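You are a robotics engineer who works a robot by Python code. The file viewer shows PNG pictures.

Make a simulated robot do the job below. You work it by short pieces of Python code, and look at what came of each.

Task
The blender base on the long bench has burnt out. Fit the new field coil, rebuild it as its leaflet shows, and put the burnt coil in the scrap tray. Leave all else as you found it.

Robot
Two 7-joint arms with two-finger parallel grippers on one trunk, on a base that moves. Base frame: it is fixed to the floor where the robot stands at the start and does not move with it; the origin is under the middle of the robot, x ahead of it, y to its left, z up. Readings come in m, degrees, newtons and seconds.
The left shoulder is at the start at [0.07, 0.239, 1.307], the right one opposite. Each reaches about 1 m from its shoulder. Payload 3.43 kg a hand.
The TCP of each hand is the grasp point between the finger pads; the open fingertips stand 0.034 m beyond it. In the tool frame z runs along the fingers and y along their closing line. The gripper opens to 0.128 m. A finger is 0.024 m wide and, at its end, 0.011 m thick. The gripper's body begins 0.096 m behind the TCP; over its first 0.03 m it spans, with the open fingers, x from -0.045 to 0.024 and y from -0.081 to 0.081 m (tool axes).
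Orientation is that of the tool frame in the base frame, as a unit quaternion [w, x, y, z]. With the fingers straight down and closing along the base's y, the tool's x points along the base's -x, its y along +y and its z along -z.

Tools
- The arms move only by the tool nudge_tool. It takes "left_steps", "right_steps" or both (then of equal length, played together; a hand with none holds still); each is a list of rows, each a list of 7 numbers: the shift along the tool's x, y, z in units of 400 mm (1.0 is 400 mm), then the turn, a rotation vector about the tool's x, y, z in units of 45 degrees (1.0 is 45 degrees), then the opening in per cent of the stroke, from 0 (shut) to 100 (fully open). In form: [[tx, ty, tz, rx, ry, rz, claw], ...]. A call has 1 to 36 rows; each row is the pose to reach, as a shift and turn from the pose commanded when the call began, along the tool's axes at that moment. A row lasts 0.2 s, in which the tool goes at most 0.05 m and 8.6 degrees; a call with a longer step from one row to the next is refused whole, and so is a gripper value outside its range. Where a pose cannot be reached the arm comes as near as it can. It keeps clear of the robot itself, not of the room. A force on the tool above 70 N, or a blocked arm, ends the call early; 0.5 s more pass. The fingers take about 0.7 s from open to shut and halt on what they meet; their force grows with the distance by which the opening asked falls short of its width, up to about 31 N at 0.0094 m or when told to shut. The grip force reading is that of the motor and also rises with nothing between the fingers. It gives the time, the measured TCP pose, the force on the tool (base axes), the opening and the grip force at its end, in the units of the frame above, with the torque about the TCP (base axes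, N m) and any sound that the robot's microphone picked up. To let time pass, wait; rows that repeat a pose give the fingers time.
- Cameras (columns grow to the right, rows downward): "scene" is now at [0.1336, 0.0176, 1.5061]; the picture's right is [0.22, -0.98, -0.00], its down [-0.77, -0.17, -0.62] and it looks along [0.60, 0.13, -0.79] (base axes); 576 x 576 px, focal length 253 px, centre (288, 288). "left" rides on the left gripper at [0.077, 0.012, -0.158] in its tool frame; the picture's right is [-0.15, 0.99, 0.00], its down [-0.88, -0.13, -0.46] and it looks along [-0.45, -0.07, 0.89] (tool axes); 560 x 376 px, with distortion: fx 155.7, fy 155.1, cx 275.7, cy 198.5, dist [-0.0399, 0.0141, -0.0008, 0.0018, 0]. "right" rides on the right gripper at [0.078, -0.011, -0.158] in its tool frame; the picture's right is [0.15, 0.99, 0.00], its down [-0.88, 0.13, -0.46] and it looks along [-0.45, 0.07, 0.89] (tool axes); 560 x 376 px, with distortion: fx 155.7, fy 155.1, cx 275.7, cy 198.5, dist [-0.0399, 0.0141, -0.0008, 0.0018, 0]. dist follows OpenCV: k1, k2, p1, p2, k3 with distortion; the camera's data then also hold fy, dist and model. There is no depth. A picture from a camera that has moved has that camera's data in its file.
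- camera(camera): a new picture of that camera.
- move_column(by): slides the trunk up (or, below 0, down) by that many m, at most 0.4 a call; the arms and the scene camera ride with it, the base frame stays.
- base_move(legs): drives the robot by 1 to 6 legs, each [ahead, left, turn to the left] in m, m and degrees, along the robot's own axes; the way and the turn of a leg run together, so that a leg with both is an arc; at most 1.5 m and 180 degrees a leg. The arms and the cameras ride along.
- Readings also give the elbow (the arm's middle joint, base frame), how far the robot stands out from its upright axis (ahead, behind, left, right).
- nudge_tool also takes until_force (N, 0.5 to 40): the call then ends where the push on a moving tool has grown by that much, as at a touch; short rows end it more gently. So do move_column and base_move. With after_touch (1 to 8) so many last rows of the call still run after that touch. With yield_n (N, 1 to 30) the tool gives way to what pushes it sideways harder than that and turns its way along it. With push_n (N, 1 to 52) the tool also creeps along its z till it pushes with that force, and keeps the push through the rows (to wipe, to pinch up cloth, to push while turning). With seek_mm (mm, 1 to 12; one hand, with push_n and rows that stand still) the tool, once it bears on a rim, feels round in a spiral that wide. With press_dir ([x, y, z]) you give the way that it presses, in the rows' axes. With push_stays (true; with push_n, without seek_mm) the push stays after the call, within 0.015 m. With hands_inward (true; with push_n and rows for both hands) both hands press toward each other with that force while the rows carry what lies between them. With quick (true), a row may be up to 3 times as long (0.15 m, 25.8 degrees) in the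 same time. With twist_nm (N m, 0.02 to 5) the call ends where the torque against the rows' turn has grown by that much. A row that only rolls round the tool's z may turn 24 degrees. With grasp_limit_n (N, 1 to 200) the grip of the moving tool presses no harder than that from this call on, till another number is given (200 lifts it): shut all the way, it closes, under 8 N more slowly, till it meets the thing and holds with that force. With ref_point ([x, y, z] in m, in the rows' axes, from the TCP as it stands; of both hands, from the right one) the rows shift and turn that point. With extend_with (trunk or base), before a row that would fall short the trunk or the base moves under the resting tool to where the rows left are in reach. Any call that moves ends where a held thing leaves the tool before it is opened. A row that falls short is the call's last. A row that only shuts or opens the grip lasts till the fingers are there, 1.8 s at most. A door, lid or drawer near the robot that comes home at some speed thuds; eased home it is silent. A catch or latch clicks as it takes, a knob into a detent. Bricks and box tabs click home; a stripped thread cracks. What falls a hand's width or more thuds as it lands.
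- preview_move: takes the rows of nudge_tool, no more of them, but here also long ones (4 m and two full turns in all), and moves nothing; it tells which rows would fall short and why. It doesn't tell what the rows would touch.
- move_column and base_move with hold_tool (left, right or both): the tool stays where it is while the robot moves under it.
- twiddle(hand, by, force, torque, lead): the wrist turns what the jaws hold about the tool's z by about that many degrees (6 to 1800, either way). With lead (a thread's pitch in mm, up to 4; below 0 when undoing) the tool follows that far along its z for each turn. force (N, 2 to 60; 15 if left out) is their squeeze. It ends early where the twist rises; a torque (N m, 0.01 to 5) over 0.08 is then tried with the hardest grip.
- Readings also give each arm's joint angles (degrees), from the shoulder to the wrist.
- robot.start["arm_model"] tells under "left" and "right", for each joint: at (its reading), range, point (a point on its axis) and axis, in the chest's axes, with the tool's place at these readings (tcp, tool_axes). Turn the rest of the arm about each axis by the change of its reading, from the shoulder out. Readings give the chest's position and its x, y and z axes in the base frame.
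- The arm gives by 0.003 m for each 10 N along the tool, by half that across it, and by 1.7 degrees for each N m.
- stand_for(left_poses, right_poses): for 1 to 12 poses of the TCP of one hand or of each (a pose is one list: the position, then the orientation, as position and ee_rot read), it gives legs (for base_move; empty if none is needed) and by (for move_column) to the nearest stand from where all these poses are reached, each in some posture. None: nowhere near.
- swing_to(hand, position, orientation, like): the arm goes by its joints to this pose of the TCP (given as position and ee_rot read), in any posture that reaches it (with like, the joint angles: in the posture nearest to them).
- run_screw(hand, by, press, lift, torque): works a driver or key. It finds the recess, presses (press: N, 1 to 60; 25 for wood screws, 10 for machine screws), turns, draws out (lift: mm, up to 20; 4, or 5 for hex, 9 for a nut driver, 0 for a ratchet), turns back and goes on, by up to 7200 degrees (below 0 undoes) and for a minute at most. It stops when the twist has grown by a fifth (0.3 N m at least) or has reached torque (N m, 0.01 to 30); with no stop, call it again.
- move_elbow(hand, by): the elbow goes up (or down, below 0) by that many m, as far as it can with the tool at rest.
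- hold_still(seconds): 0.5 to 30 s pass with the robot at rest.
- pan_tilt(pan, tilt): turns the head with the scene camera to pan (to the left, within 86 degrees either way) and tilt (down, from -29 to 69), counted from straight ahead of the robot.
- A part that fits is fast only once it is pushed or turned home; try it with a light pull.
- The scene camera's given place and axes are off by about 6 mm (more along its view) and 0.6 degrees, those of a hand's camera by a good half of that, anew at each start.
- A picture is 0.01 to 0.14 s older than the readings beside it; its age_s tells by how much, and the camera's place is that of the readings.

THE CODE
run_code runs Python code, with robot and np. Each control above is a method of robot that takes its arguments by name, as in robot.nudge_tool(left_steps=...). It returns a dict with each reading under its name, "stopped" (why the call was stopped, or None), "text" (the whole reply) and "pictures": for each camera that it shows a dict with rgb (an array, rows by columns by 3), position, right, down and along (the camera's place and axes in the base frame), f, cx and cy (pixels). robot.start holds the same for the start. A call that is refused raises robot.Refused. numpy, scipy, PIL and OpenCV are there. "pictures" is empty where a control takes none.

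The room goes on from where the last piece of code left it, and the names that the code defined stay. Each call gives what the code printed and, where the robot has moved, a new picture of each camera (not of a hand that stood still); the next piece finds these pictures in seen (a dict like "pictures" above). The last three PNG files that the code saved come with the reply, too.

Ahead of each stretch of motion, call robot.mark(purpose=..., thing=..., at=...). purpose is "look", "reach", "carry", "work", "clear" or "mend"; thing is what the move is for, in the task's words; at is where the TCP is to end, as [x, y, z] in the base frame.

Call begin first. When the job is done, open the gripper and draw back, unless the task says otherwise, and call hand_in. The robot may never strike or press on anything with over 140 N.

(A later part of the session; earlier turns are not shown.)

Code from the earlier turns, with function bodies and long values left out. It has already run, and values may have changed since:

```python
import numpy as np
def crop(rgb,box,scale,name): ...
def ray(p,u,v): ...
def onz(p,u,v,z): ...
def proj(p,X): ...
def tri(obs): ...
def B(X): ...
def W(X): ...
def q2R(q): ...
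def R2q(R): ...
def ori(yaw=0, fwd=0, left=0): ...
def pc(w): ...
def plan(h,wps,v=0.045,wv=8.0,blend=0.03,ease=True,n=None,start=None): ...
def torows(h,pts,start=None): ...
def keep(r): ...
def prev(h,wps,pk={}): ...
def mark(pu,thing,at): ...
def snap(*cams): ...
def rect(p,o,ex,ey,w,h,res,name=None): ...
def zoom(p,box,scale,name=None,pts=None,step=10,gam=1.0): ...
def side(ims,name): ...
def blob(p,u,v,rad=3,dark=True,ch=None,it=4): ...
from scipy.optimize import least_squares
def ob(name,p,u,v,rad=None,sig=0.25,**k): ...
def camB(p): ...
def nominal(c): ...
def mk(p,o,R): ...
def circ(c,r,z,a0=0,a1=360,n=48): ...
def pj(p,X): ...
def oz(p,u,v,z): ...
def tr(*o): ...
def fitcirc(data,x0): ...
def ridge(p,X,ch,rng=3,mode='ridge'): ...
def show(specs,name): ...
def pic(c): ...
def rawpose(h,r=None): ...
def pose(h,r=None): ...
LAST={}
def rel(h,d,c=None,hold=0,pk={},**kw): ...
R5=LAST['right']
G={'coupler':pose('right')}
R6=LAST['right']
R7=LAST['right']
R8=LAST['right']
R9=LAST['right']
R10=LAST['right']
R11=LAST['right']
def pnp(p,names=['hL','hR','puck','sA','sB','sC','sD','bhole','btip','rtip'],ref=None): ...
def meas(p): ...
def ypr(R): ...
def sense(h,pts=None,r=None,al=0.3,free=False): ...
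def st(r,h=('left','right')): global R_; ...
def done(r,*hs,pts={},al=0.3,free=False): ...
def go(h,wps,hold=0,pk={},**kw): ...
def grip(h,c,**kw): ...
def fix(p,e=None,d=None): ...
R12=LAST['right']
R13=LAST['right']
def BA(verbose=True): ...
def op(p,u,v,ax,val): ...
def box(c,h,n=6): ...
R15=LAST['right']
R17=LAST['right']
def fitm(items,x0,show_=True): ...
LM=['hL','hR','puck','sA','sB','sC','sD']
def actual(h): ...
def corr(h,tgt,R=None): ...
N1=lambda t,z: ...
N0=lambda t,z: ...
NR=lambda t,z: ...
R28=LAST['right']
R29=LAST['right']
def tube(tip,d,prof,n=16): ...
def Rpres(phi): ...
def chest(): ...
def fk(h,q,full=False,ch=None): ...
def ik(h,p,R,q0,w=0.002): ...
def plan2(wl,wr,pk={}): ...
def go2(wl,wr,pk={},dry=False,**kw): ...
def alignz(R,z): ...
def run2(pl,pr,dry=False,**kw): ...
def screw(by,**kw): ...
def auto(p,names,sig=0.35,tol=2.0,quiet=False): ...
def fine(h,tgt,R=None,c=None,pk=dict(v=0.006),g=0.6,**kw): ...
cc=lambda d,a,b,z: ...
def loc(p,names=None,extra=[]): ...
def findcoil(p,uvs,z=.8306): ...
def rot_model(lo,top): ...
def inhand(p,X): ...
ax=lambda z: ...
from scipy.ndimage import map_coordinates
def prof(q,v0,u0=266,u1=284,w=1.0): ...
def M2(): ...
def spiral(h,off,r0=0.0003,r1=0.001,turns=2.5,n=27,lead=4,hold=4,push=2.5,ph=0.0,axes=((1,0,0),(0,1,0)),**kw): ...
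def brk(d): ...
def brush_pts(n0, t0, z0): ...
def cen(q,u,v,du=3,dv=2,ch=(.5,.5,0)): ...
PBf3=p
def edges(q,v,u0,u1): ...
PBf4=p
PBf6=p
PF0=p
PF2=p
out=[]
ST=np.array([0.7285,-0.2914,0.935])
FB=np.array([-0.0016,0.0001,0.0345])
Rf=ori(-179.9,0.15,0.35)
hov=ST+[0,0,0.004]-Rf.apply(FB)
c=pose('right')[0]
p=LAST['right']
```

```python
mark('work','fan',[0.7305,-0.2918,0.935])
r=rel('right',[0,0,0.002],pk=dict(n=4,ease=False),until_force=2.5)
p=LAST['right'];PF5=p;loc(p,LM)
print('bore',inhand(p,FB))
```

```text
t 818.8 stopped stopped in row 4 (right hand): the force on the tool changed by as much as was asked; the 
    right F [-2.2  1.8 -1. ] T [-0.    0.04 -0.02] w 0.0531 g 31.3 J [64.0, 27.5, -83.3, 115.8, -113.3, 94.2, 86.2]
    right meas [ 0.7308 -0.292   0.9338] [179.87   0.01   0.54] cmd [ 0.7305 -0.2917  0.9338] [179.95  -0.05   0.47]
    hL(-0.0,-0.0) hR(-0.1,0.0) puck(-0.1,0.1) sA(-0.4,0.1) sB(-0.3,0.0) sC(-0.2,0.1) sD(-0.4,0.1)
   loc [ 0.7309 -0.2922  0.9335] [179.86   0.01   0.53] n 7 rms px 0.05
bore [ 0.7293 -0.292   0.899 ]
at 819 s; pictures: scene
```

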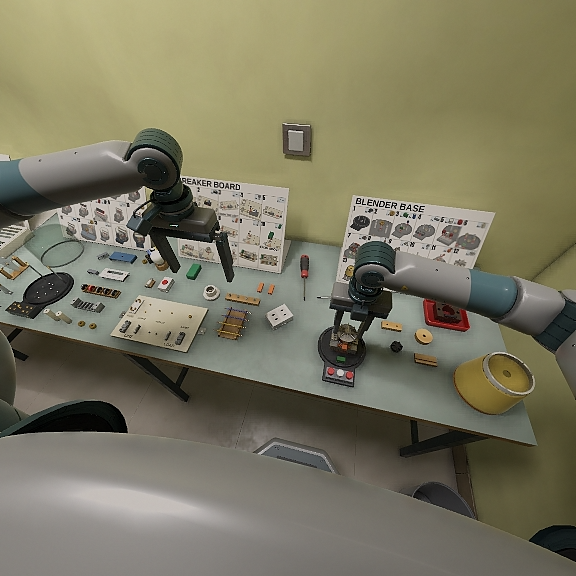

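```python
for k in ['R%d'%i for i in range(2,14)]:
    if k in globals():
        q=globals()[k];t_,R_q=q.get('best') or meas(q);print(k,t_,ypr(R_q))
print({k:(v[0],ypr(v[1])) for k,v in G.items() if isinstance(v,tuple) and ('hous' in k or 'coup' in k)})
mark('clear','fan',[0.7305,-0.2918,0.98])
r=grip('right',pc(0.066))
PF6=LAST['right']
mark('reach','housing',[0.698,-0.6765,0.9504])
c=pose('right')[0]
r=go('right',[(c+[0,0,0.055],None,pc(0.075)),((0.715,-0.48,1.0),ori(-180),pc(0.11)),((0.698,-0.6765,0.998),ori(-180),pc(0.124)),((0.698,-0.6765,0.972),ori(-180),pc(0.124))],pk=dict(v=0.035,blend=0.015))
p=LAST['right'];PH0=p;loc(p,LM)
show([(PF6,(235,145,315,215),6,None,1.0),(p,(195,100,355,240),4,None,1.0)],'a.png')
show([(q,(195,100,355,240),3,None,1.0) for q in (R9,R10,R13)],'b.png')
```

```text
R2 [ 0.9381 -0.4541  0.9032] [-179.94  -34.88    0.03]
R3 [ 0.7266 -0.2887  1.0236] [179.86  -0.16  -0.16]
R4 [ 0.7265 -0.2891  0.962 ] [-179.72   -0.04    0.11]
R5 [ 0.7266 -0.2899  0.9622] [-179.77    0.09   -0.01]
R6 [ 0.726  -0.2892  0.969 ] [-179.81    0.07    0.03]
R7 [ 0.7646 -0.4538  0.8462] [-179.68    0.13    0.12]
R8 [ 0.7649 -0.4531  0.8358] [-179.73    0.14    0.12]
R9 [ 0.7304 -0.2899  0.9608] [179.91  -0.27   0.05]
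R10 [ 0.7307 -0.2906  0.9608] [179.95  -0.17  -0.07]
R11 [ 0.7295 -0.2892  0.9672] [179.99  -0.16  -0.01]
R12 [ 0.6987 -0.6767  0.9645] [179.93  -0.19   0.27]
R13 [ 0.6981 -0.6763  0.9503] [179.93  -0.14   0.18]
{'coupler': (array([ 0.727 , -0.2901,  0.9622]), array([-179.77,    0.07,   -0.02])), 'coupler_park': (array([ 0.7651, -0.453 ,  0.8358]), array([-179.73,    0.14,    0.12])), 'housing': (array([ 0.7307, -0.2906,  0.9608]), array([179.95,  -0.17,  -0.07])), 'housing_park': (array([ 0.6991, -0.6758,  0.9504]), array([179.97,  -0.16,   0.11]))}
t 819.5 stopped 
    right F [-0.2 -0.2 -0.6] T [ 0.03 -0.03  0.  ] w 0.0661 g 0.0 J [64.1, 27.5, -83.2, 115.7, -113.2, 94.2, 86.1]
    right meas [ 0.7322 -0.2919  0.9336] [179.82   0.06   0.5 ] cmd [ 0.7306 -0.2917  0.9338] [179.94  -0.04   0.47]
t 824.1 stopped 
    right F [-0.5 -0.4  0.1] T [ 0.03  0.02 -0.03] w 0.124 g 0.1 J [61.9, 77.9, -77.1, 119.4, -102.7, 79.9, 41.9]
    right meas [ 0.6981 -0.677   0.9721] [-179.83   -0.24   -0.15] cmd [ 0.698  -0.6766  0.972 ] [-179.95   -0.07   -0.05]
    hL(0.2,0.2) hR(0.1,0.2) puck(0.1,-0.1)
   loc [ 0.6982 -0.6769  0.9722] [-179.84   -0.24   -0.14] n 3 rms px 0.09
at 824 s; pictures: scene, right, a.png, b.png
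```

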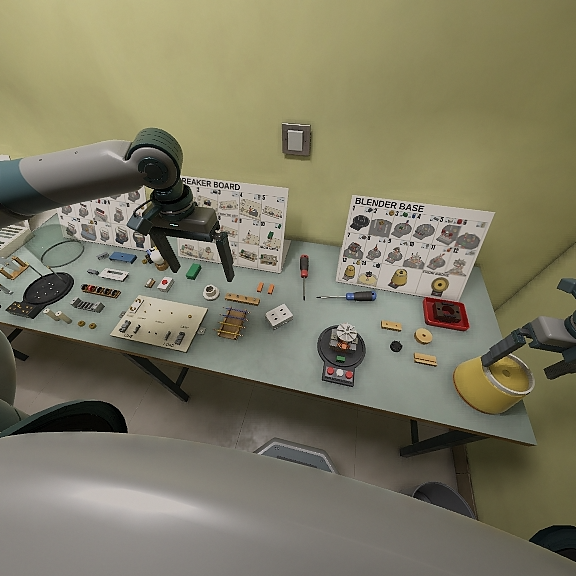

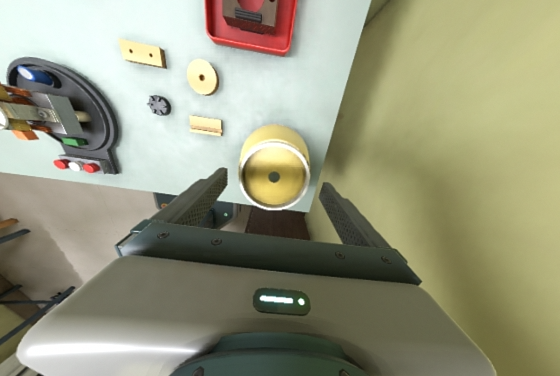

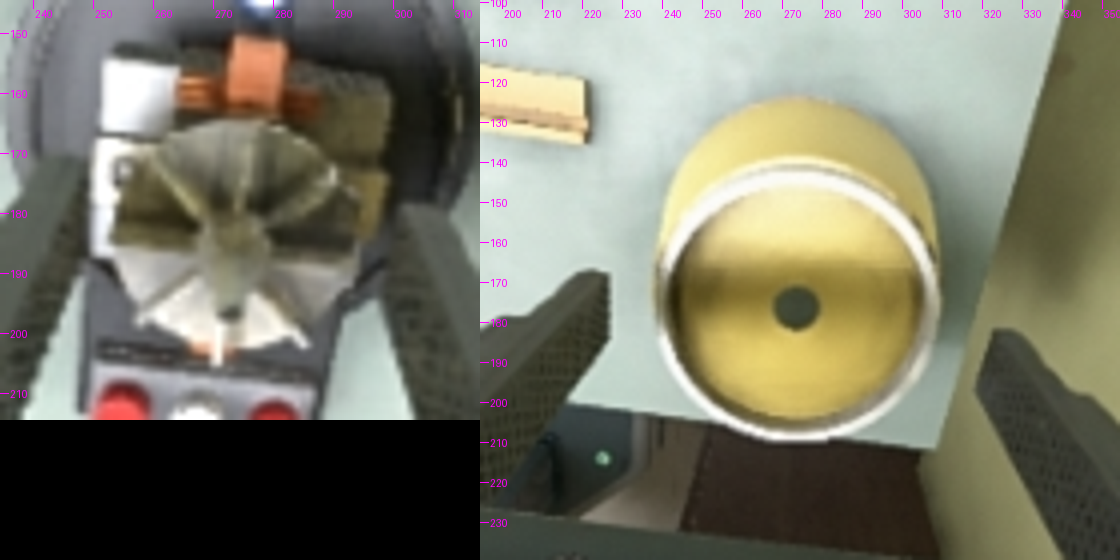

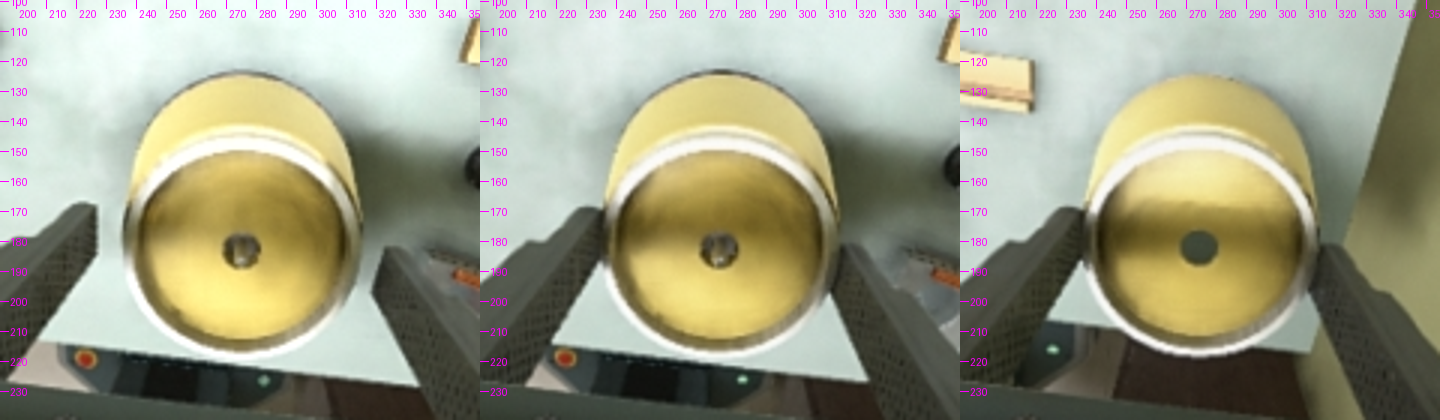

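```python
uv0=blob(p,273.6,176.3,7.5);uv13=blob(R13,274.2,182.2,8.5);print(uv0,uv13,tr((p,*uv0),(R13,*uv13)),oz(p,*uv0,0.9155),oz(R13,*uv13,0.9155))
r=fine('right',[0.6975,-0.6764,0.9500],c=pc(0.116),pk=dict(v=0.007),until_force=3)
r=grip('right',0)
p=LAST['right'];PH1=p;loc(p,LM)
uv1=blob(p,274.2,182.2,8.5);print(uv1)
show([(q,(225,110,325,230),5,None,1.0) for q in (R13,p)],'b.png')
```

```text
(273.7247599083508, 176.34685321503434) (274.1173357490226, 181.8179809923397) (array([ 0.7004, -0.6756,  0.9187]), [0.0, 0.0]) [ 0.6994 -0.6757  0.9155] [ 0.6992 -0.6757  0.9155]
t 825.7 stopped 
    right F [0.3 0.  0.2] T [-0.02  0.02 -0.03] w 0.1166 g 0.1 J [59.8, 77.0, -78.0, 118.1, -104.5, 77.6, 41.9]
    right meas [ 0.6985 -0.6765  0.95  ] [-179.8    -0.07    0.05] cmd [ 0.6977 -0.6763  0.9499] [-179.9    -0.07   -0.02]
t 826.8 stopped 
    right F [ 0.5 -0.7  3.9] T [-0.02  0.03 -0.05] w 0.1018 g 30.3 J [59.8, 77.0, -77.9, 118.1, -104.3, 77.7, 41.9]
    right meas [ 0.6986 -0.6762  0.9517] [-179.87    0.01   -0.02] cmd [ 0.6978 -0.6763  0.9501] [-179.9    -0.06   -0.02]
    hL(0.5,-0.1) hR(0.4,-0.2) puck(0.5,-0.2)
   loc [ 0.6983 -0.6758  0.9519] [-179.86    0.01    0.  ] n 3 rms px 0.08
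(274.1898618671534, 181.5901796670967)
at 827 s; pictures: scene, right, b.png
```

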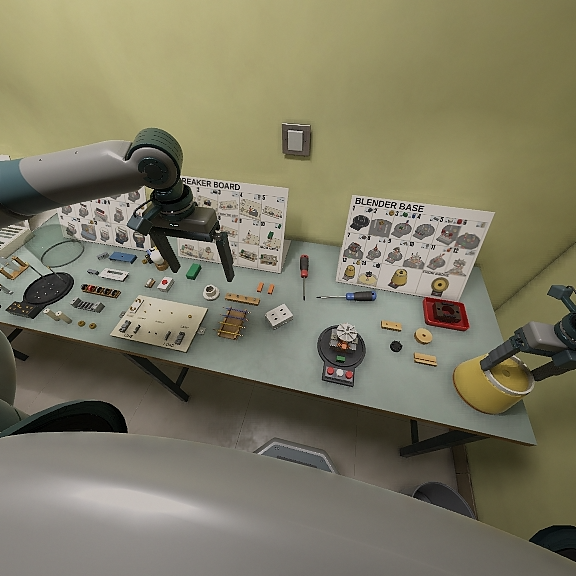

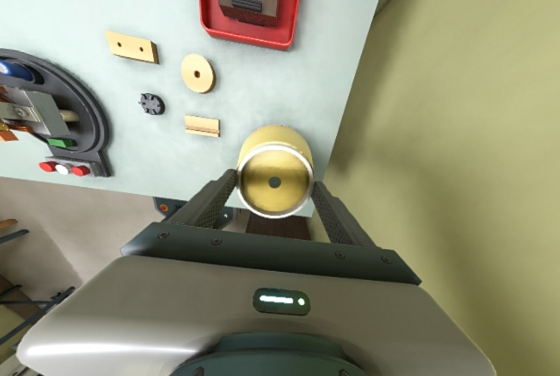

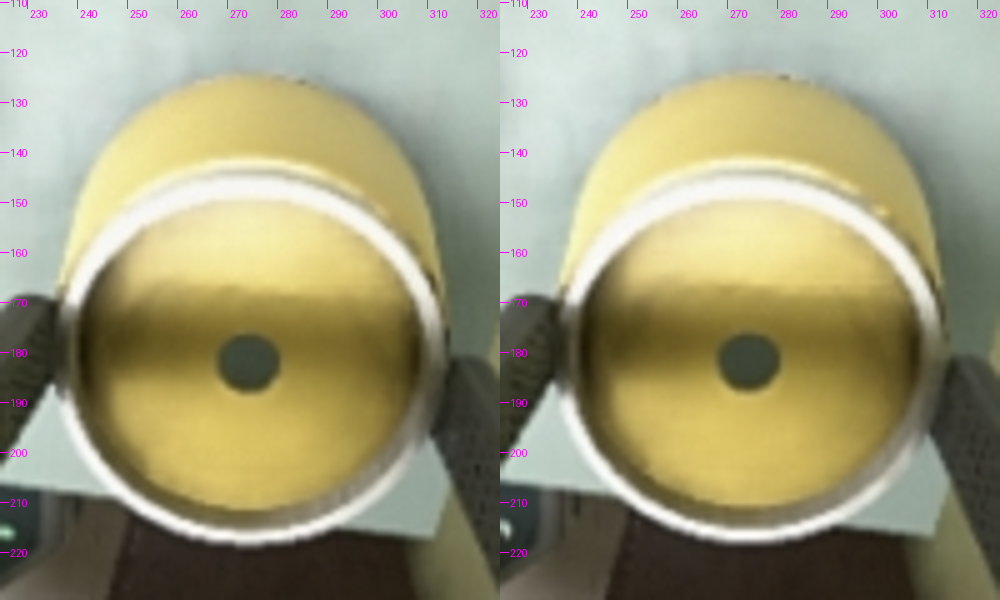

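```python
def fitring(q,c0,r0,z,ch=None):
    pass
for nm,q in (('R9',R9),('R10',R10),('R11',R11),('R12',R12),('R13',R13),('PH1',PH1)):
    g=q['rgb'].astype(float);m=((g[...,0]-g[...,2])<55)&(g.mean(2)<150)
    yy,xx=np.mgrid[:376,:560];m&=np.hypot(xx-274.2,yy-182.3)<8.5
    print(nm,xx[m].mean().round(2),yy[m].mean().round(2),m.sum(),(q.get('best') or meas(q))[0])
show([(q,(260,168,290,197),12,None,1.0) for q in (R10,R11,p)],'b.png')
show([(q,(245,115,305,155),7,None,1.0) for q in (R10,R11,p)],'a.png')
```

```text
R9 275.14 182.08 87 [ 0.7304 -0.2899  0.9608]
R10 274.36 181.78 103 [ 0.7307 -0.2906  0.9608]
R11 275.02 181.72 89 [ 0.7295 -0.2892  0.9672]
R12 274.27 182.04 113 [ 0.6987 -0.6767  0.9645]
R13 274.25 181.82 117 [ 0.6981 -0.6763  0.9503]
PH1 274.23 181.48 118 [ 0.6983 -0.6758  0.9519]
at 827 s; pictures: b.png, a.png
```

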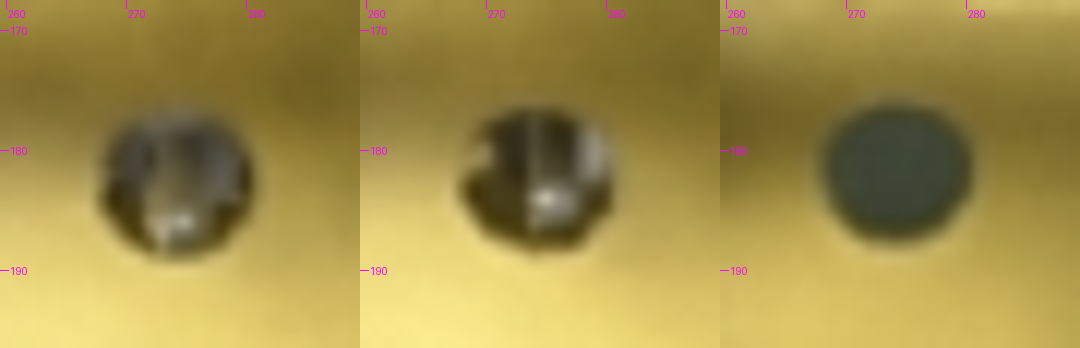

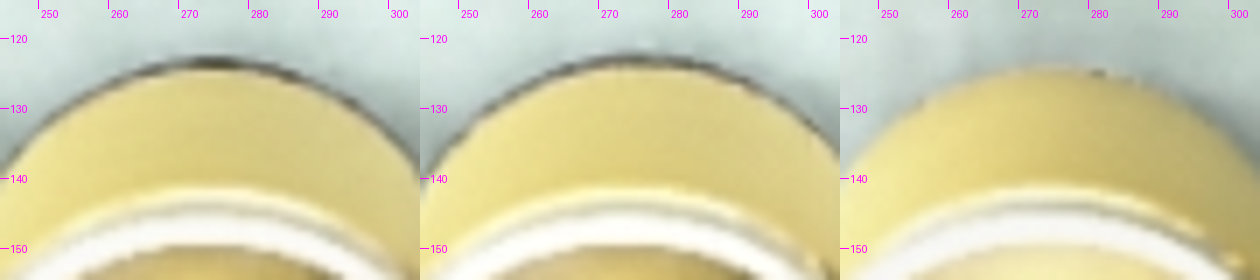

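```python
HB=np.array([-0.0009,0.0002,0.152])
Rh=ori(-180.0,0,0)
hov=np.array([0.7288,-0.2908,0.80])-Rh.apply(HB);print(hov)
mark('carry','housing',[hov[0],hov[1],0.962])
c=pose('right')[0]
r=go('right',[(c+[0,0,0.05],None,None),((0.712,-0.50,1.105),Rh,None),((hov[0],-0.37,1.118),Rh,None),((hov[0],hov[1],1.115),Rh,None),((hov[0],hov[1],1.05),Rh,None)],pk=dict(v=0.03,blend=0.015))
p=LAST['right'];PH2=p;loc(p,LM)
print('bottom',inhand(p,HB))
s=pic('scene')
show([(p,(225,110,325,230),5,None,1.0),(s,(305,290,395,390),6,None,1.0)],'b.png')
```

```text
[ 0.7297 -0.2906  0.952 ]
t 831.9 stopped 
    right F [-0.1  0.8 -1.4] T [-0.02  0.01 -0.01] w 0.1018 g 30.2 J [80.5, 27.6, -85.6, 120.9, -97.7, 94.0, 92.7]
    right meas [ 0.7274 -0.2904  1.0491] [-179.87   -0.27    0.23] cmd [ 0.729  -0.2905  1.0497] [-179.96   -0.08    0.07]
    hL(-0.1,0.4) hR(-0.2,0.3) puck(-0.1,0.5) sA(-0.2,0.5) sB(-0.0,0.4) sC(-0.0,0.5) sD(-0.1,0.4)
   loc [ 0.7281 -0.2904  1.0489] [-179.88   -0.29    0.22] n 7 rms px 0.06
bottom [ 0.728  -0.29    0.8969]
at 832 s; pictures: scene, right, b.png
```

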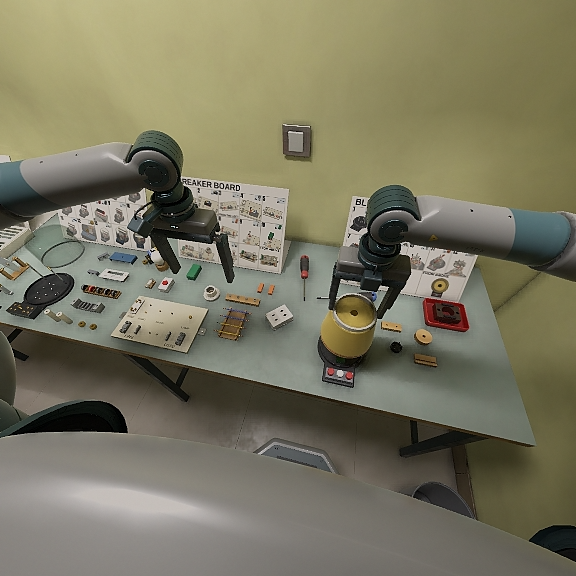

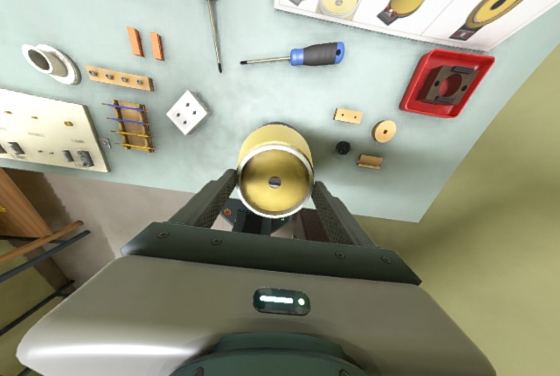

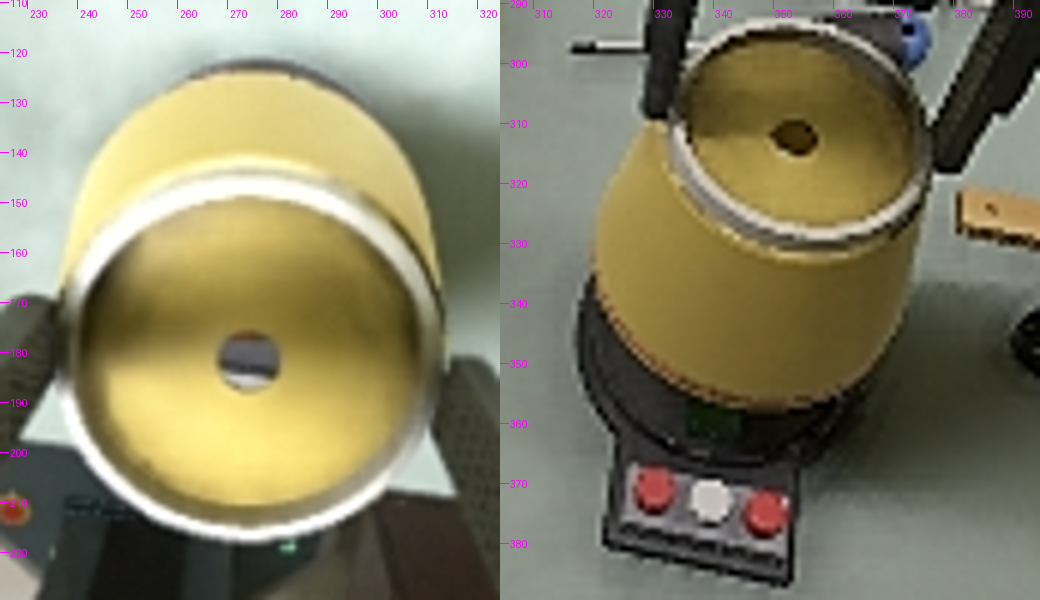

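```python
c=pose('right')[0]
r=go('right',[(c+[0.0006,-0.0004,-0.012],None,None),(c+[0.0006,-0.0004,-0.074],None,None)],pk=dict(v=0.005,ease=False,blend=0.001),until_force=3)
p=LAST['right'];PH3=p;loc(p,LM)
print('bottom',inhand(p,HB))
s=pic('scene')
show([(p,(225,110,325,230),5,None,1.0),(s,(305,290,395,390),6,None,1.0)],'b.png')
```

```text
t 835.7 stopped 
    right F [-0.8 -0.1 -1.1] T [-0.02 -0.04 -0.02] w 0.1018 g 31.5 J [75.4, 27.8, -90.5, 118.4, -105.3, 89.5, 90.7]
    right meas [ 0.7307 -0.2915  0.9758] [-179.89   -0.27    0.24] cmd [ 0.7299 -0.2911  0.9757] [-179.94   -0.14    0.12]
    hL(-0.5,-0.1) hR(-0.5,-0.1) puck(-0.4,-0.1) sA(-0.5,-0.2) sB(-0.3,-0.2) sC(-0.4,-0.2) sD(-0.5,-0.1)
   loc [ 0.7306 -0.2922  0.976 ] [-179.88   -0.27    0.21] n 7 rms px 0.05
bottom [ 0.7304 -0.2918  0.824 ]
at 836 s; pictures: scene, right, b.png
```

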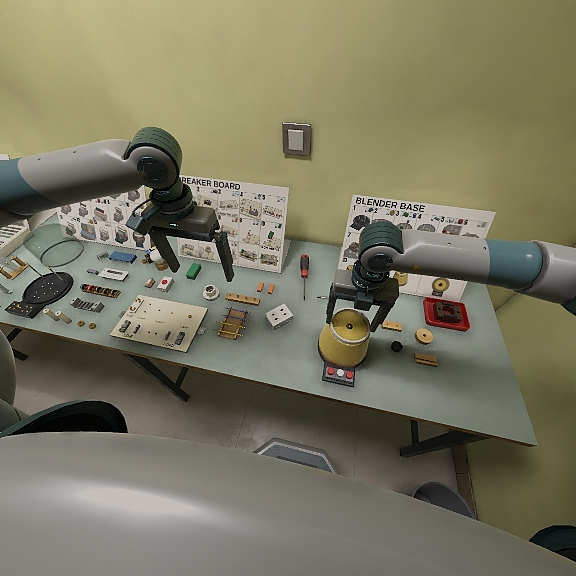

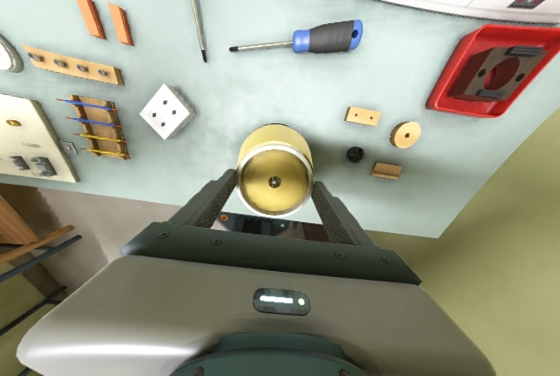

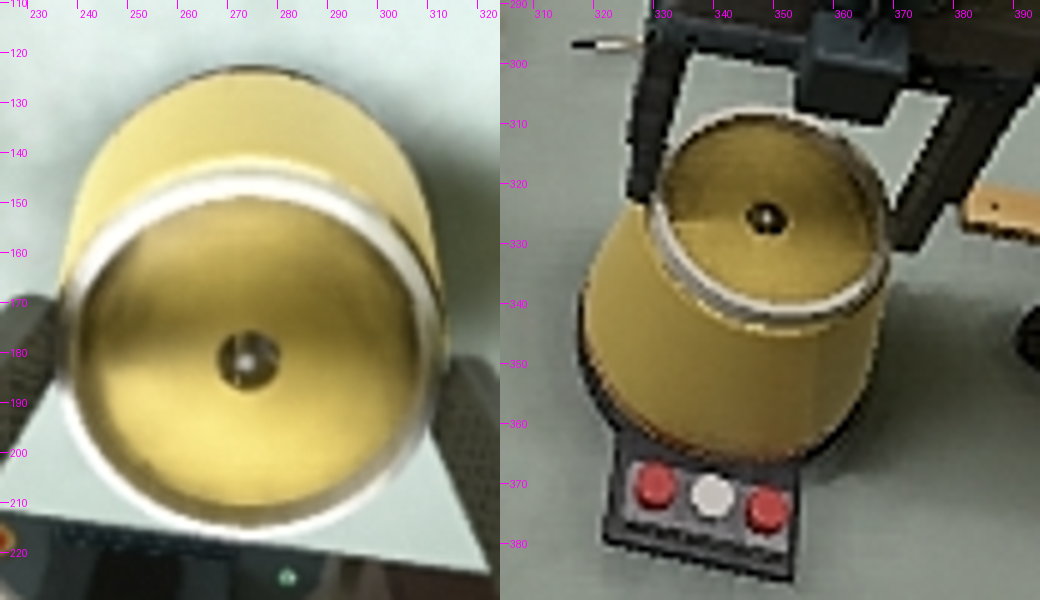

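```python
mark('work','housing',[0.7296,-0.2908,0.961])
c=pose('right')[0]
r=go('right',[(c+[-0.001,0.0006,-0.003],None,None),(c+[-0.001,0.0006,-0.019],None,None)],pk=dict(v=0.0015,ease=False,blend=0.0005),until_force=10)
p=LAST['right'];PH4=p;loc(p,LM)
print('bottom',inhand(p,HB))
show([(p,(225,110,325,230),5,None,1.0),(R10,(225,110,325,230),5,None,1.0)],'b.png')
```

```text
t 838.6 stopped stopped in row 12 (right hand): the force on the tool changed by as much as was asked; the
    right F [ 3.4 -0.5 -0.9] T [-0.27 -0.05 -0.01] w 0.1018 g 30.2 J [74.5, 27.3, -91.2, 117.8, -106.7, 89.3, 90.7]
    heard: snap
    right meas [ 0.731  -0.2913  0.9649] [-179.95   -0.36   -0.21] cmd [ 0.7295 -0.2907  0.9649] [-179.94   -0.2     0.02]
    hL(0.2,-0.1) hR(0.1,0.0) puck(0.1,-0.1) sA(0.1,-0.3) sB(0.2,-0.3) sC(0.1,-0.3) sD(0.0,-0.3)
   loc [ 0.7307 -0.2912  0.965 ] [-179.91   -0.35   -0.21] n 7 rms px 0.05
bottom [ 0.7307 -0.2919  0.813 ]
at 839 s; pictures: scene, right, b.png
```

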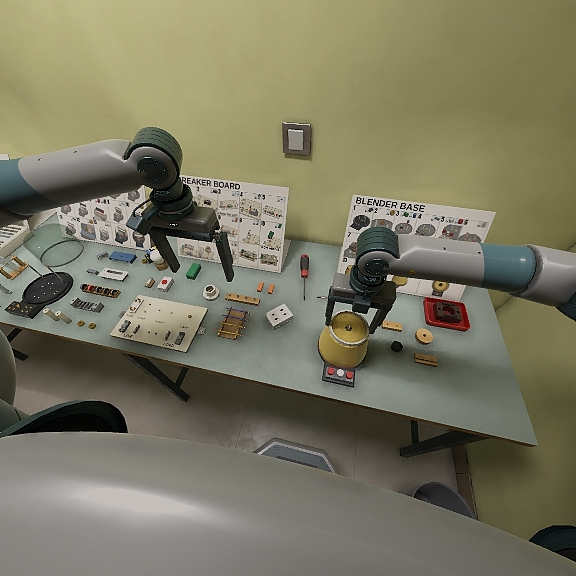

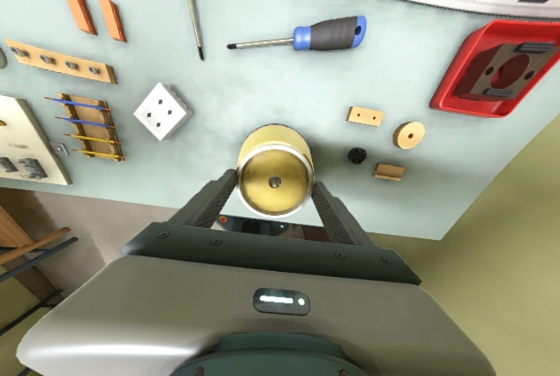

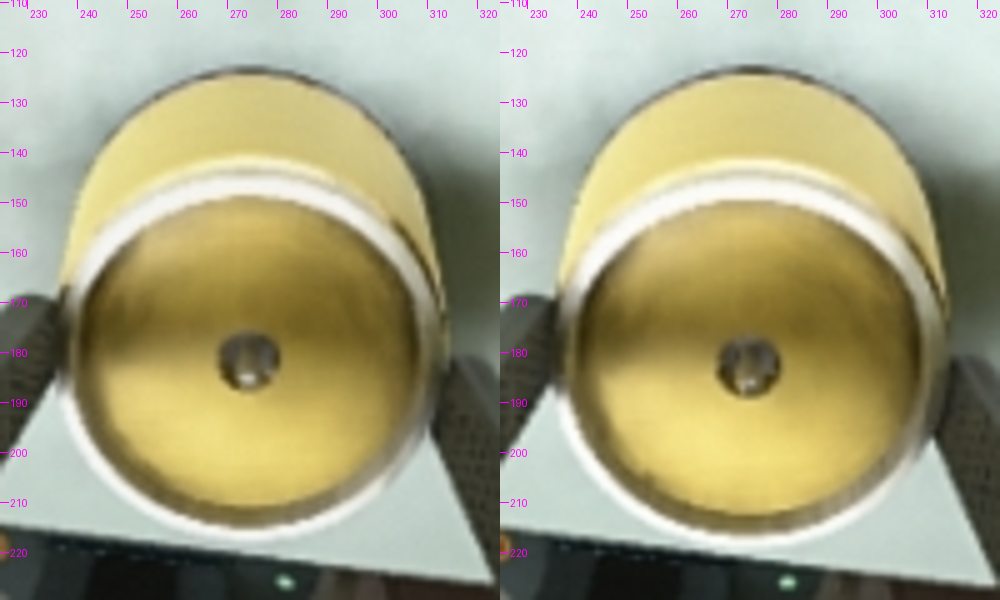

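```python
r=rel('right',[0.0004,0,0.003],pk=dict(n=5,ease=False),until_force=4)
p=LAST['right'];PH5=p;loc(p,LM)
def rim(q):
    g=q['rgb'].astype(float);pts=[]
    wh=g.min(2)
    c0=np.array([274.2,180.5])
    for a_ in np.radians(np.r_[np.arange(35,146,10),np.arange(215,326,10)]):
        rs=np.arange(26,42,0.1);uu=c0[0]+rs*np.cos(a_)*1.03;vv=c0[1]+rs*np.sin(a_)
        pr_=map_coordinates(wh,[vv,uu],order=1);pr_=np.clip(pr_-0.75*pr_.max(),0,None)
        if np.sin(a_)<0: 
            k=(pr_*rs).sum()/pr_.sum();pts.append((c0[0]+k*np.cos(a_)*1.03,c0[1]+k*np.sin(a_)))
    return np.array(pts)
for q in (R9,R10,PH4,PH5):
    P=rim(q);X=np.array([oz(q,u,v,0.934) for u,v in P]);
    s_=least_squares(lambda x:np.hypot(X[:,0]-x[0],X[:,1]-x[1])-x[2],[0.73,-0.29,0.048],x_scale=.001);print(s_.x)
```

```text
t 839.9 stopped stopped in row 4 (right hand): the force on the tool changed by as much as was asked; the 
    right F [ 2.7  0.3 -2.7] T [-0.25 -0.14 -0.03] w 0.1018 g 31.1 J [74.4, 27.3, -91.2, 117.9, -106.8, 89.4, 90.8]
    right meas [ 0.7309 -0.2914  0.965 ] [-179.95   -0.41   -0.21] cmd [ 0.73   -0.2909  0.9651] [-179.94   -0.27   -0.05]
    hL(0.3,0.1) hR(0.2,0.2) puck(0.1,0.0) sA(0.2,-0.3) sB(0.2,-0.2) sC(0.1,-0.3) sD(0.1,-0.2)
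   loc [ 0.7308 -0.2911  0.9649] [-179.89   -0.41   -0.21] n 7 rms px 0.06
[ 0.7319 -0.2905  0.0466]
[ 0.7303 -0.2904  0.0481]
[ 0.7304 -0.2908  0.0481]
[ 0.731  -0.2907  0.0479]
at 840 s; pictures: scene
```

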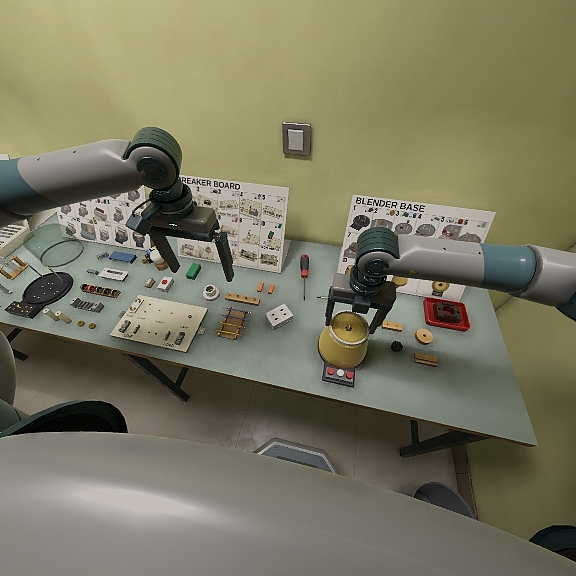

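```python
mark('clear','housing',[0.730,-0.291,0.99])
r=grip('right',pc(0.118))
PH6=LAST['right'];loc(PH6,LM)
mark('reach','coupler',[0.7651,-0.453,0.8358])
c=pose('right')[0]
r=go('right',[(c+[0,0,0.03],None,None),((0.755,-0.42,0.99),ori(-179.8),pc(0.06)),((0.7651,-0.453,0.93),ori(-179.75),pc(0.046)),((0.7651,-0.453,0.86),ori(-179.75),pc(0.046))],pk=dict(v=0.03,blend=0.015))
p=LAST['right'];PC0=p;loc(p,LM)
show([(q,(245,155,305,210),6,None,0.6) for q in (R5,R8,p)],'a.png')
```

```text
t 840.4 stopped 
    right F [0.3 0.2 0. ] T [-0.01  0.02 -0.03] w 0.1176 g 0.1 J [74.3, 27.6, -91.0, 118.2, -106.7, 89.1, 90.8]
    right meas [ 0.7282 -0.2907  0.9661] [-179.84   -0.36    0.11] cmd [ 0.7298 -0.2909  0.9652] [-179.93   -0.28   -0.03]
    hL(-0.0,-0.1) hR(-0.0,0.0) puck(0.0,-0.0) sA(-0.4,0.0) sB(-0.3,0.0) sC(-0.4,0.1) sD(-0.4,0.1)
   loc [ 0.7283 -0.291   0.9656] [-179.85   -0.36    0.1 ] n 7 rms px 0.03
t 843.5 stopped 
    right F [-0.2 -0.1 -0.2] T [0.   0.04 0.02] w 0.0461 g 0.0 J [65.7, 45.3, -93.8, 109.5, -113.6, 76.4, 67.5]
    right meas [ 0.7653 -0.4546  0.859 ] [-179.84    0.34   -0.11] cmd [ 0.7652 -0.4535  0.8597] [-179.78    0.1    -0.03]
    hL(0.8,-0.9) hR(1.0,-0.8) puck(1.2,-0.6)
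   loc [ 0.7643 -0.4536  0.8589] [-179.83    0.35   -0.1 ] n 3 rms px 0.08
at 843 s; pictures: scene, right, a.png
```

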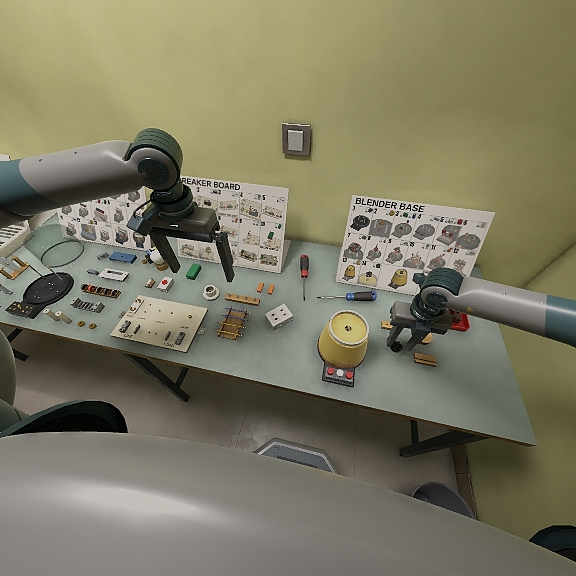

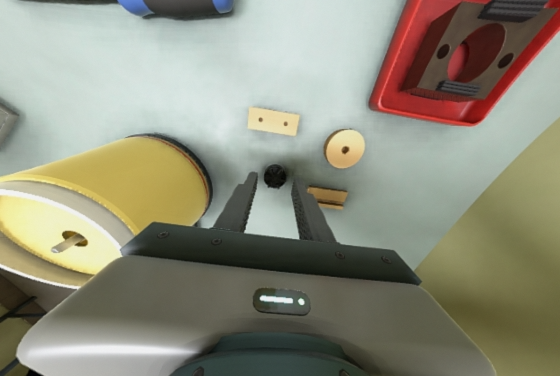

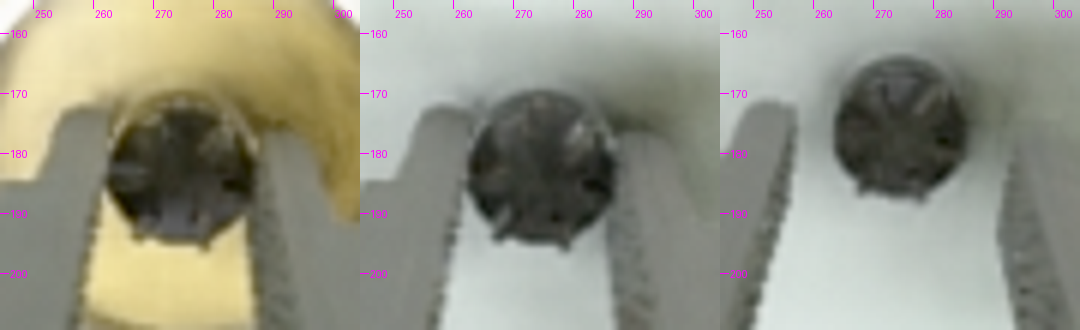

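```python
r=fine('right',[0.7653,-0.4532,0.8356],c=pc(0.042),pk=dict(v=0.006),until_force=3)
r=grip('right',0)
p=LAST['right'];PC1=p;loc(p,LM)
def disc(q,c=(274.4,182)):
    g=q['rgb'].astype(float).mean(2);yy,xx=np.mgrid[:376,:560];rr=np.hypot(xx-c[0],yy-c[1])
    m=(g<45)&(rr<16);return xx[m].mean().round(2),yy[m].mean().round(2),m.sum()
for q in (R7,R8,p): print(disc(q))
show([(q,(255,162,295,202),9,None,0.6) for q in (R7,R8,p)],'a.png')
```

```text
t 845.2 stopped 
    right F [0.9 0.3 0.5] T [-0.02 -0.01  0.  ] w 0.0423 g 0.0 J [63.7, 44.4, -94.3, 107.4, -115.3, 74.7, 67.0]
    right meas [ 0.7633 -0.4526  0.8371] [-179.74    0.37   -0.08] cmd [ 0.7651 -0.4529  0.8364] [-179.77    0.18   -0.05]
t 846.2 stopped 
    right F [ 0.5 -0.8  0.2] T [ 0.03 -0.01  0.06] w 0.0308 g 30.5 J [63.6, 44.5, -94.3, 107.4, -115.6, 74.6, 67.1]
    right meas [ 0.7653 -0.4522  0.8367] [-179.74    0.09   -0.  ] cmd [ 0.7651 -0.4529  0.8364] [-179.76    0.17   -0.04]
    hL(-0.2,-0.7) hR(0.1,-0.6) puck(0.4,-0.7)
   loc [ 0.7647 -0.4523  0.8364] [-179.75    0.1     0.  ] n 3 rms px 0.12
(np.float64(275.37), np.float64(183.17), np.int64(462))
(np.float64(275.37), np.float64(183.13), np.int64(461))
(np.float64(275.71), np.float64(182.3), np.int64(475))
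at 846 s; pictures: scene, right, a.png
```

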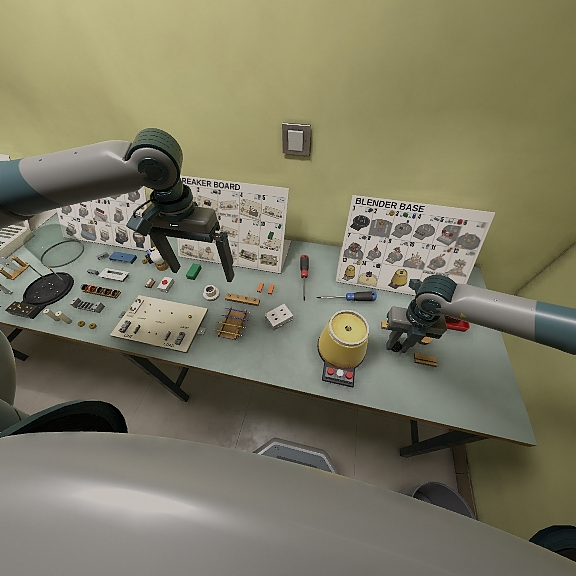

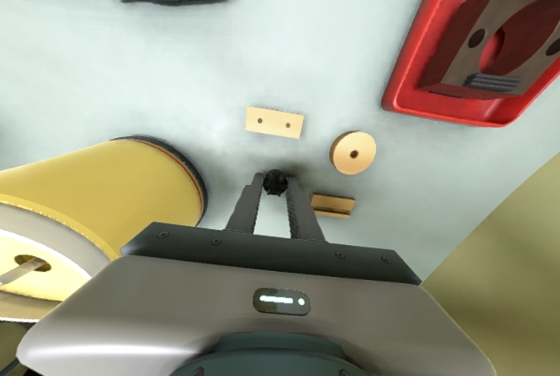

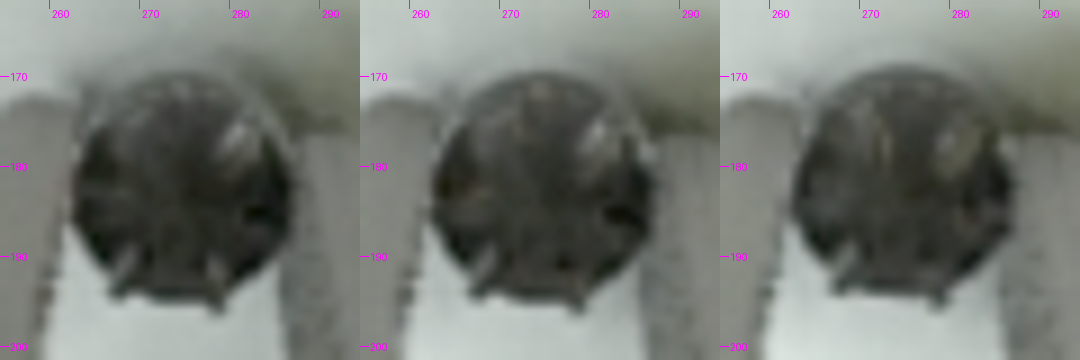

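```python
for q in (R9,R10,PH6,PH5):
    u,v=pj(q,[0.7288,-0.2908,0.935])[0];uv=blob(q,u,v,2.5,dark=False);print(np.round(uv,2),oz(q,*uv,0.935))
Rcp=ori(-179.77,0.08,0)
hov=np.array([0.7262,-0.2905,0.9755])
mark('carry','coupler',[hov[0],hov[1],0.9628])
c=pose('right')[0]
r=go('right',[(c+[0,0,0.07],None,None),((0.757,-0.425,0.99),Rcp,None),((0.731,-0.32,1.0),Rcp,None),((hov[0],hov[1],0.995),Rcp,None),(hov,Rcp,None)],pk=dict(v=0.028,blend=0.012))
p=LAST['right'];PC2=p;loc(p,LM)
show([(q,(230,135,320,225),6,None,0.7) for q in (R6,p)],'a.png')
```

```text
[274.48 186.98] [ 0.7281 -0.2904  0.935 ]
[273.62 186.19] [ 0.7292 -0.2899  0.935 ]
[274.56 183.34] [ 0.7291 -0.291   0.935 ]
[273.93 185.24] [ 0.7291 -0.2909  0.935 ]
t 849.4 stopped 
    right F [ 0.  -0.1 -0.3] T [ 0.   -0.01  0.04] w 0.0308 g 31.5 J [75.0, 27.3, -90.3, 118.7, -105.4, 90.0, 91.3]
    right meas [ 0.7273 -0.2895  0.976 ] [-179.78    0.02    0.02] cmd [ 0.7265 -0.2902  0.9757] [-179.77   -0.05    0.  ]
    hL(-0.0,-0.7) hR(-0.0,-0.7) puck(0.1,-0.7) sA(-0.2,-0.6) sB(-0.2,-0.7) sC(-0.3,-0.5) sD(-0.2,-0.6)
   loc [ 0.7264 -0.2897  0.9762] [-179.8     0.04    0.01] n 7 rms px 0.05
at 849 s; pictures: scene, right, a.png
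```

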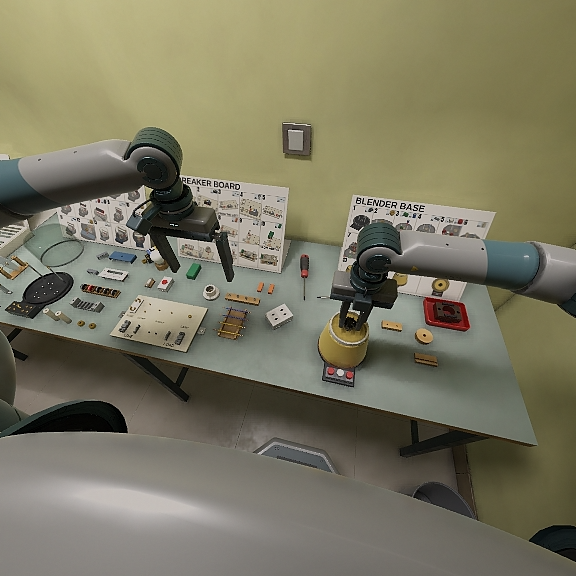

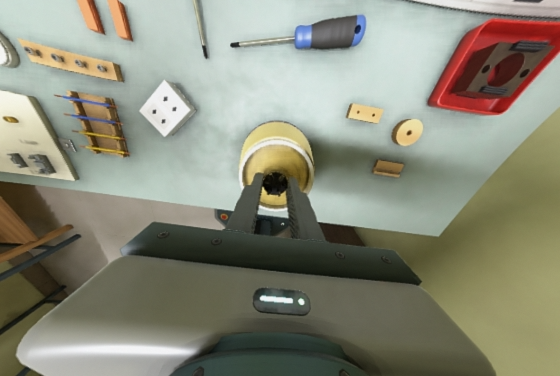

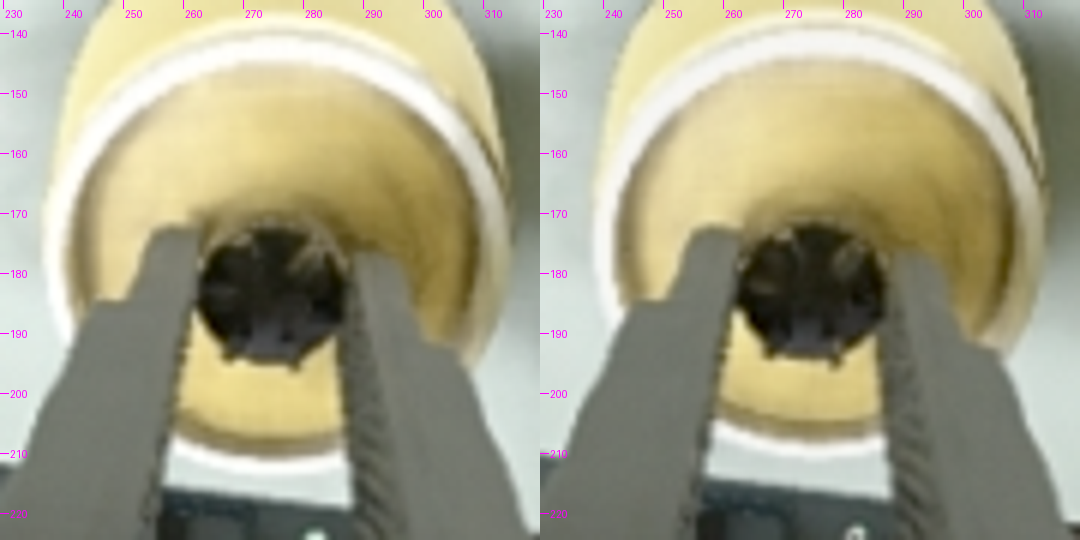

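```python
mark('work','coupler',[0.7263,-0.2906,0.9628])
c=pose('right')[0]
r=go('right',[(c+[-0.0001,-0.0005,-0.002],None,None),(c+[-0.0001,-0.0005,-0.0175],None,None)],pk=dict(v=0.0012,ease=False,blend=0.0005),until_force=7)
p=LAST['right'];PC3=p;loc(p,LM)
show([(q,(230,135,320,225),6,None,0.7) for q in (R5,p)],'a.png')
```

```text
t 853.0 stopped stopped in row 15 (right hand): the force on the tool changed by as much as was asked; the
    right F [ 0.  -2.3  0.1] T [-0.11 -0.02 -0.02] w 0.0308 g 30.9 J [73.9, 27.4, -91.0, 118.2, -106.9, 89.5, 91.0]
    heard: snap
    right meas [ 0.7257 -0.2912  0.963 ] [-179.8     0.     -0.22] cmd [ 0.7262 -0.2908  0.963 ] [-179.78   -0.03   -0.06]
    hL(0.4,-0.2) hR(0.3,-0.2) puck(0.4,-0.2) sA(-0.3,-0.2) sB(-0.2,-0.2) sC(-0.3,-0.2) sD(-0.2,-0.1)
   loc [ 0.7255 -0.2911  0.9624] [-179.81    0.02   -0.23] n 7 rms px 0.05
at 853 s; pictures: scene, right, a.png
```

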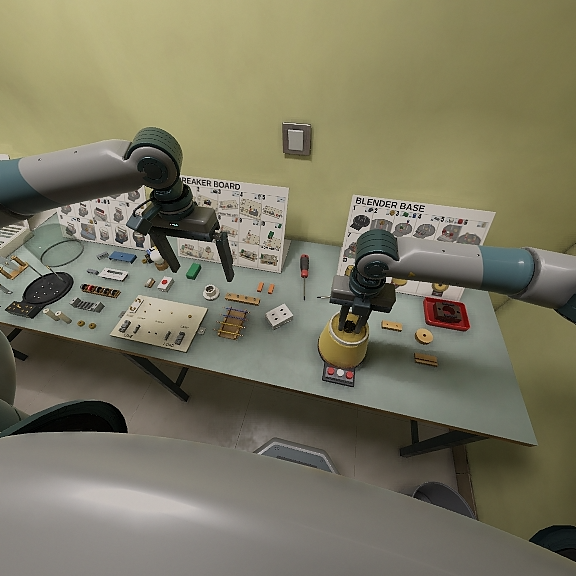

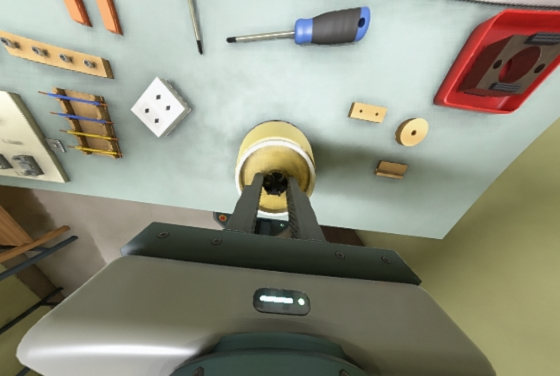

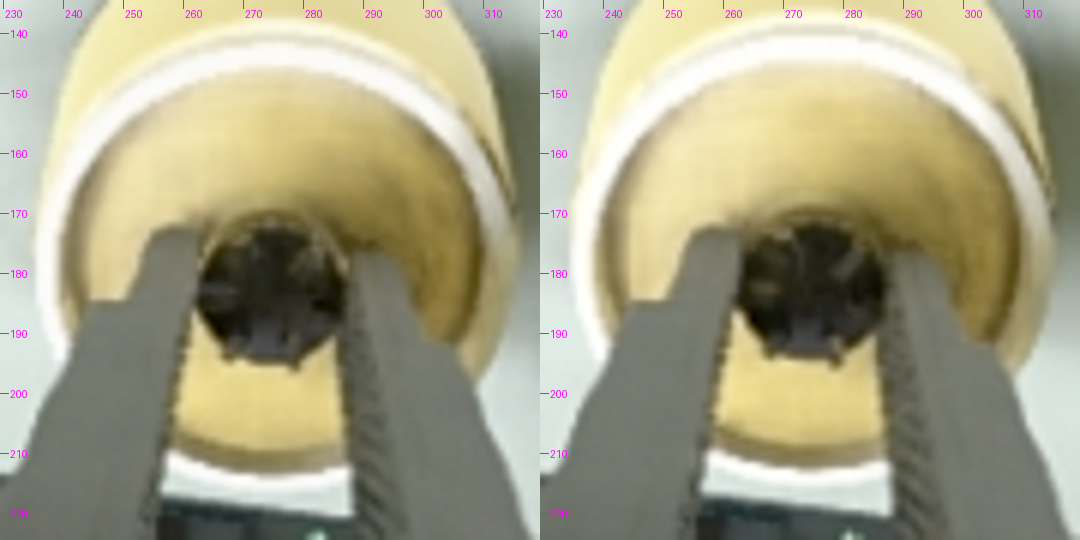

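```python
r=rel('right',[0,0,0.002],pk=dict(n=4,ease=False),until_force=2.8)
p=LAST['right'];PC4=p;loc(p,LM)
```

```text
t 854.4 stopped stopped in row 4 (right hand): the force on the tool changed by as much as was asked; the 
    right F [ 0.1 -1.3 -1.4] T [-0.1   0.05 -0.02] w 0.0308 g 31.4 J [73.8, 27.4, -91.0, 118.2, -106.9, 89.5, 91.0]
    right meas [ 0.7257 -0.2911  0.963 ] [-179.8     0.     -0.21] cmd [ 0.726  -0.2909  0.963 ] [-179.79   -0.02   -0.11]
    hL(0.5,-0.2) hR(0.5,-0.1) puck(0.6,-0.1) sA(-0.0,-0.2) sB(-0.1,-0.2) sC(-0.0,-0.0) sD(-0.1,-0.0)
   loc [ 0.7255 -0.2908  0.9624] [-179.81    0.01   -0.2 ] n 7 rms px 0.06
at 854 s; pictures: scene
```

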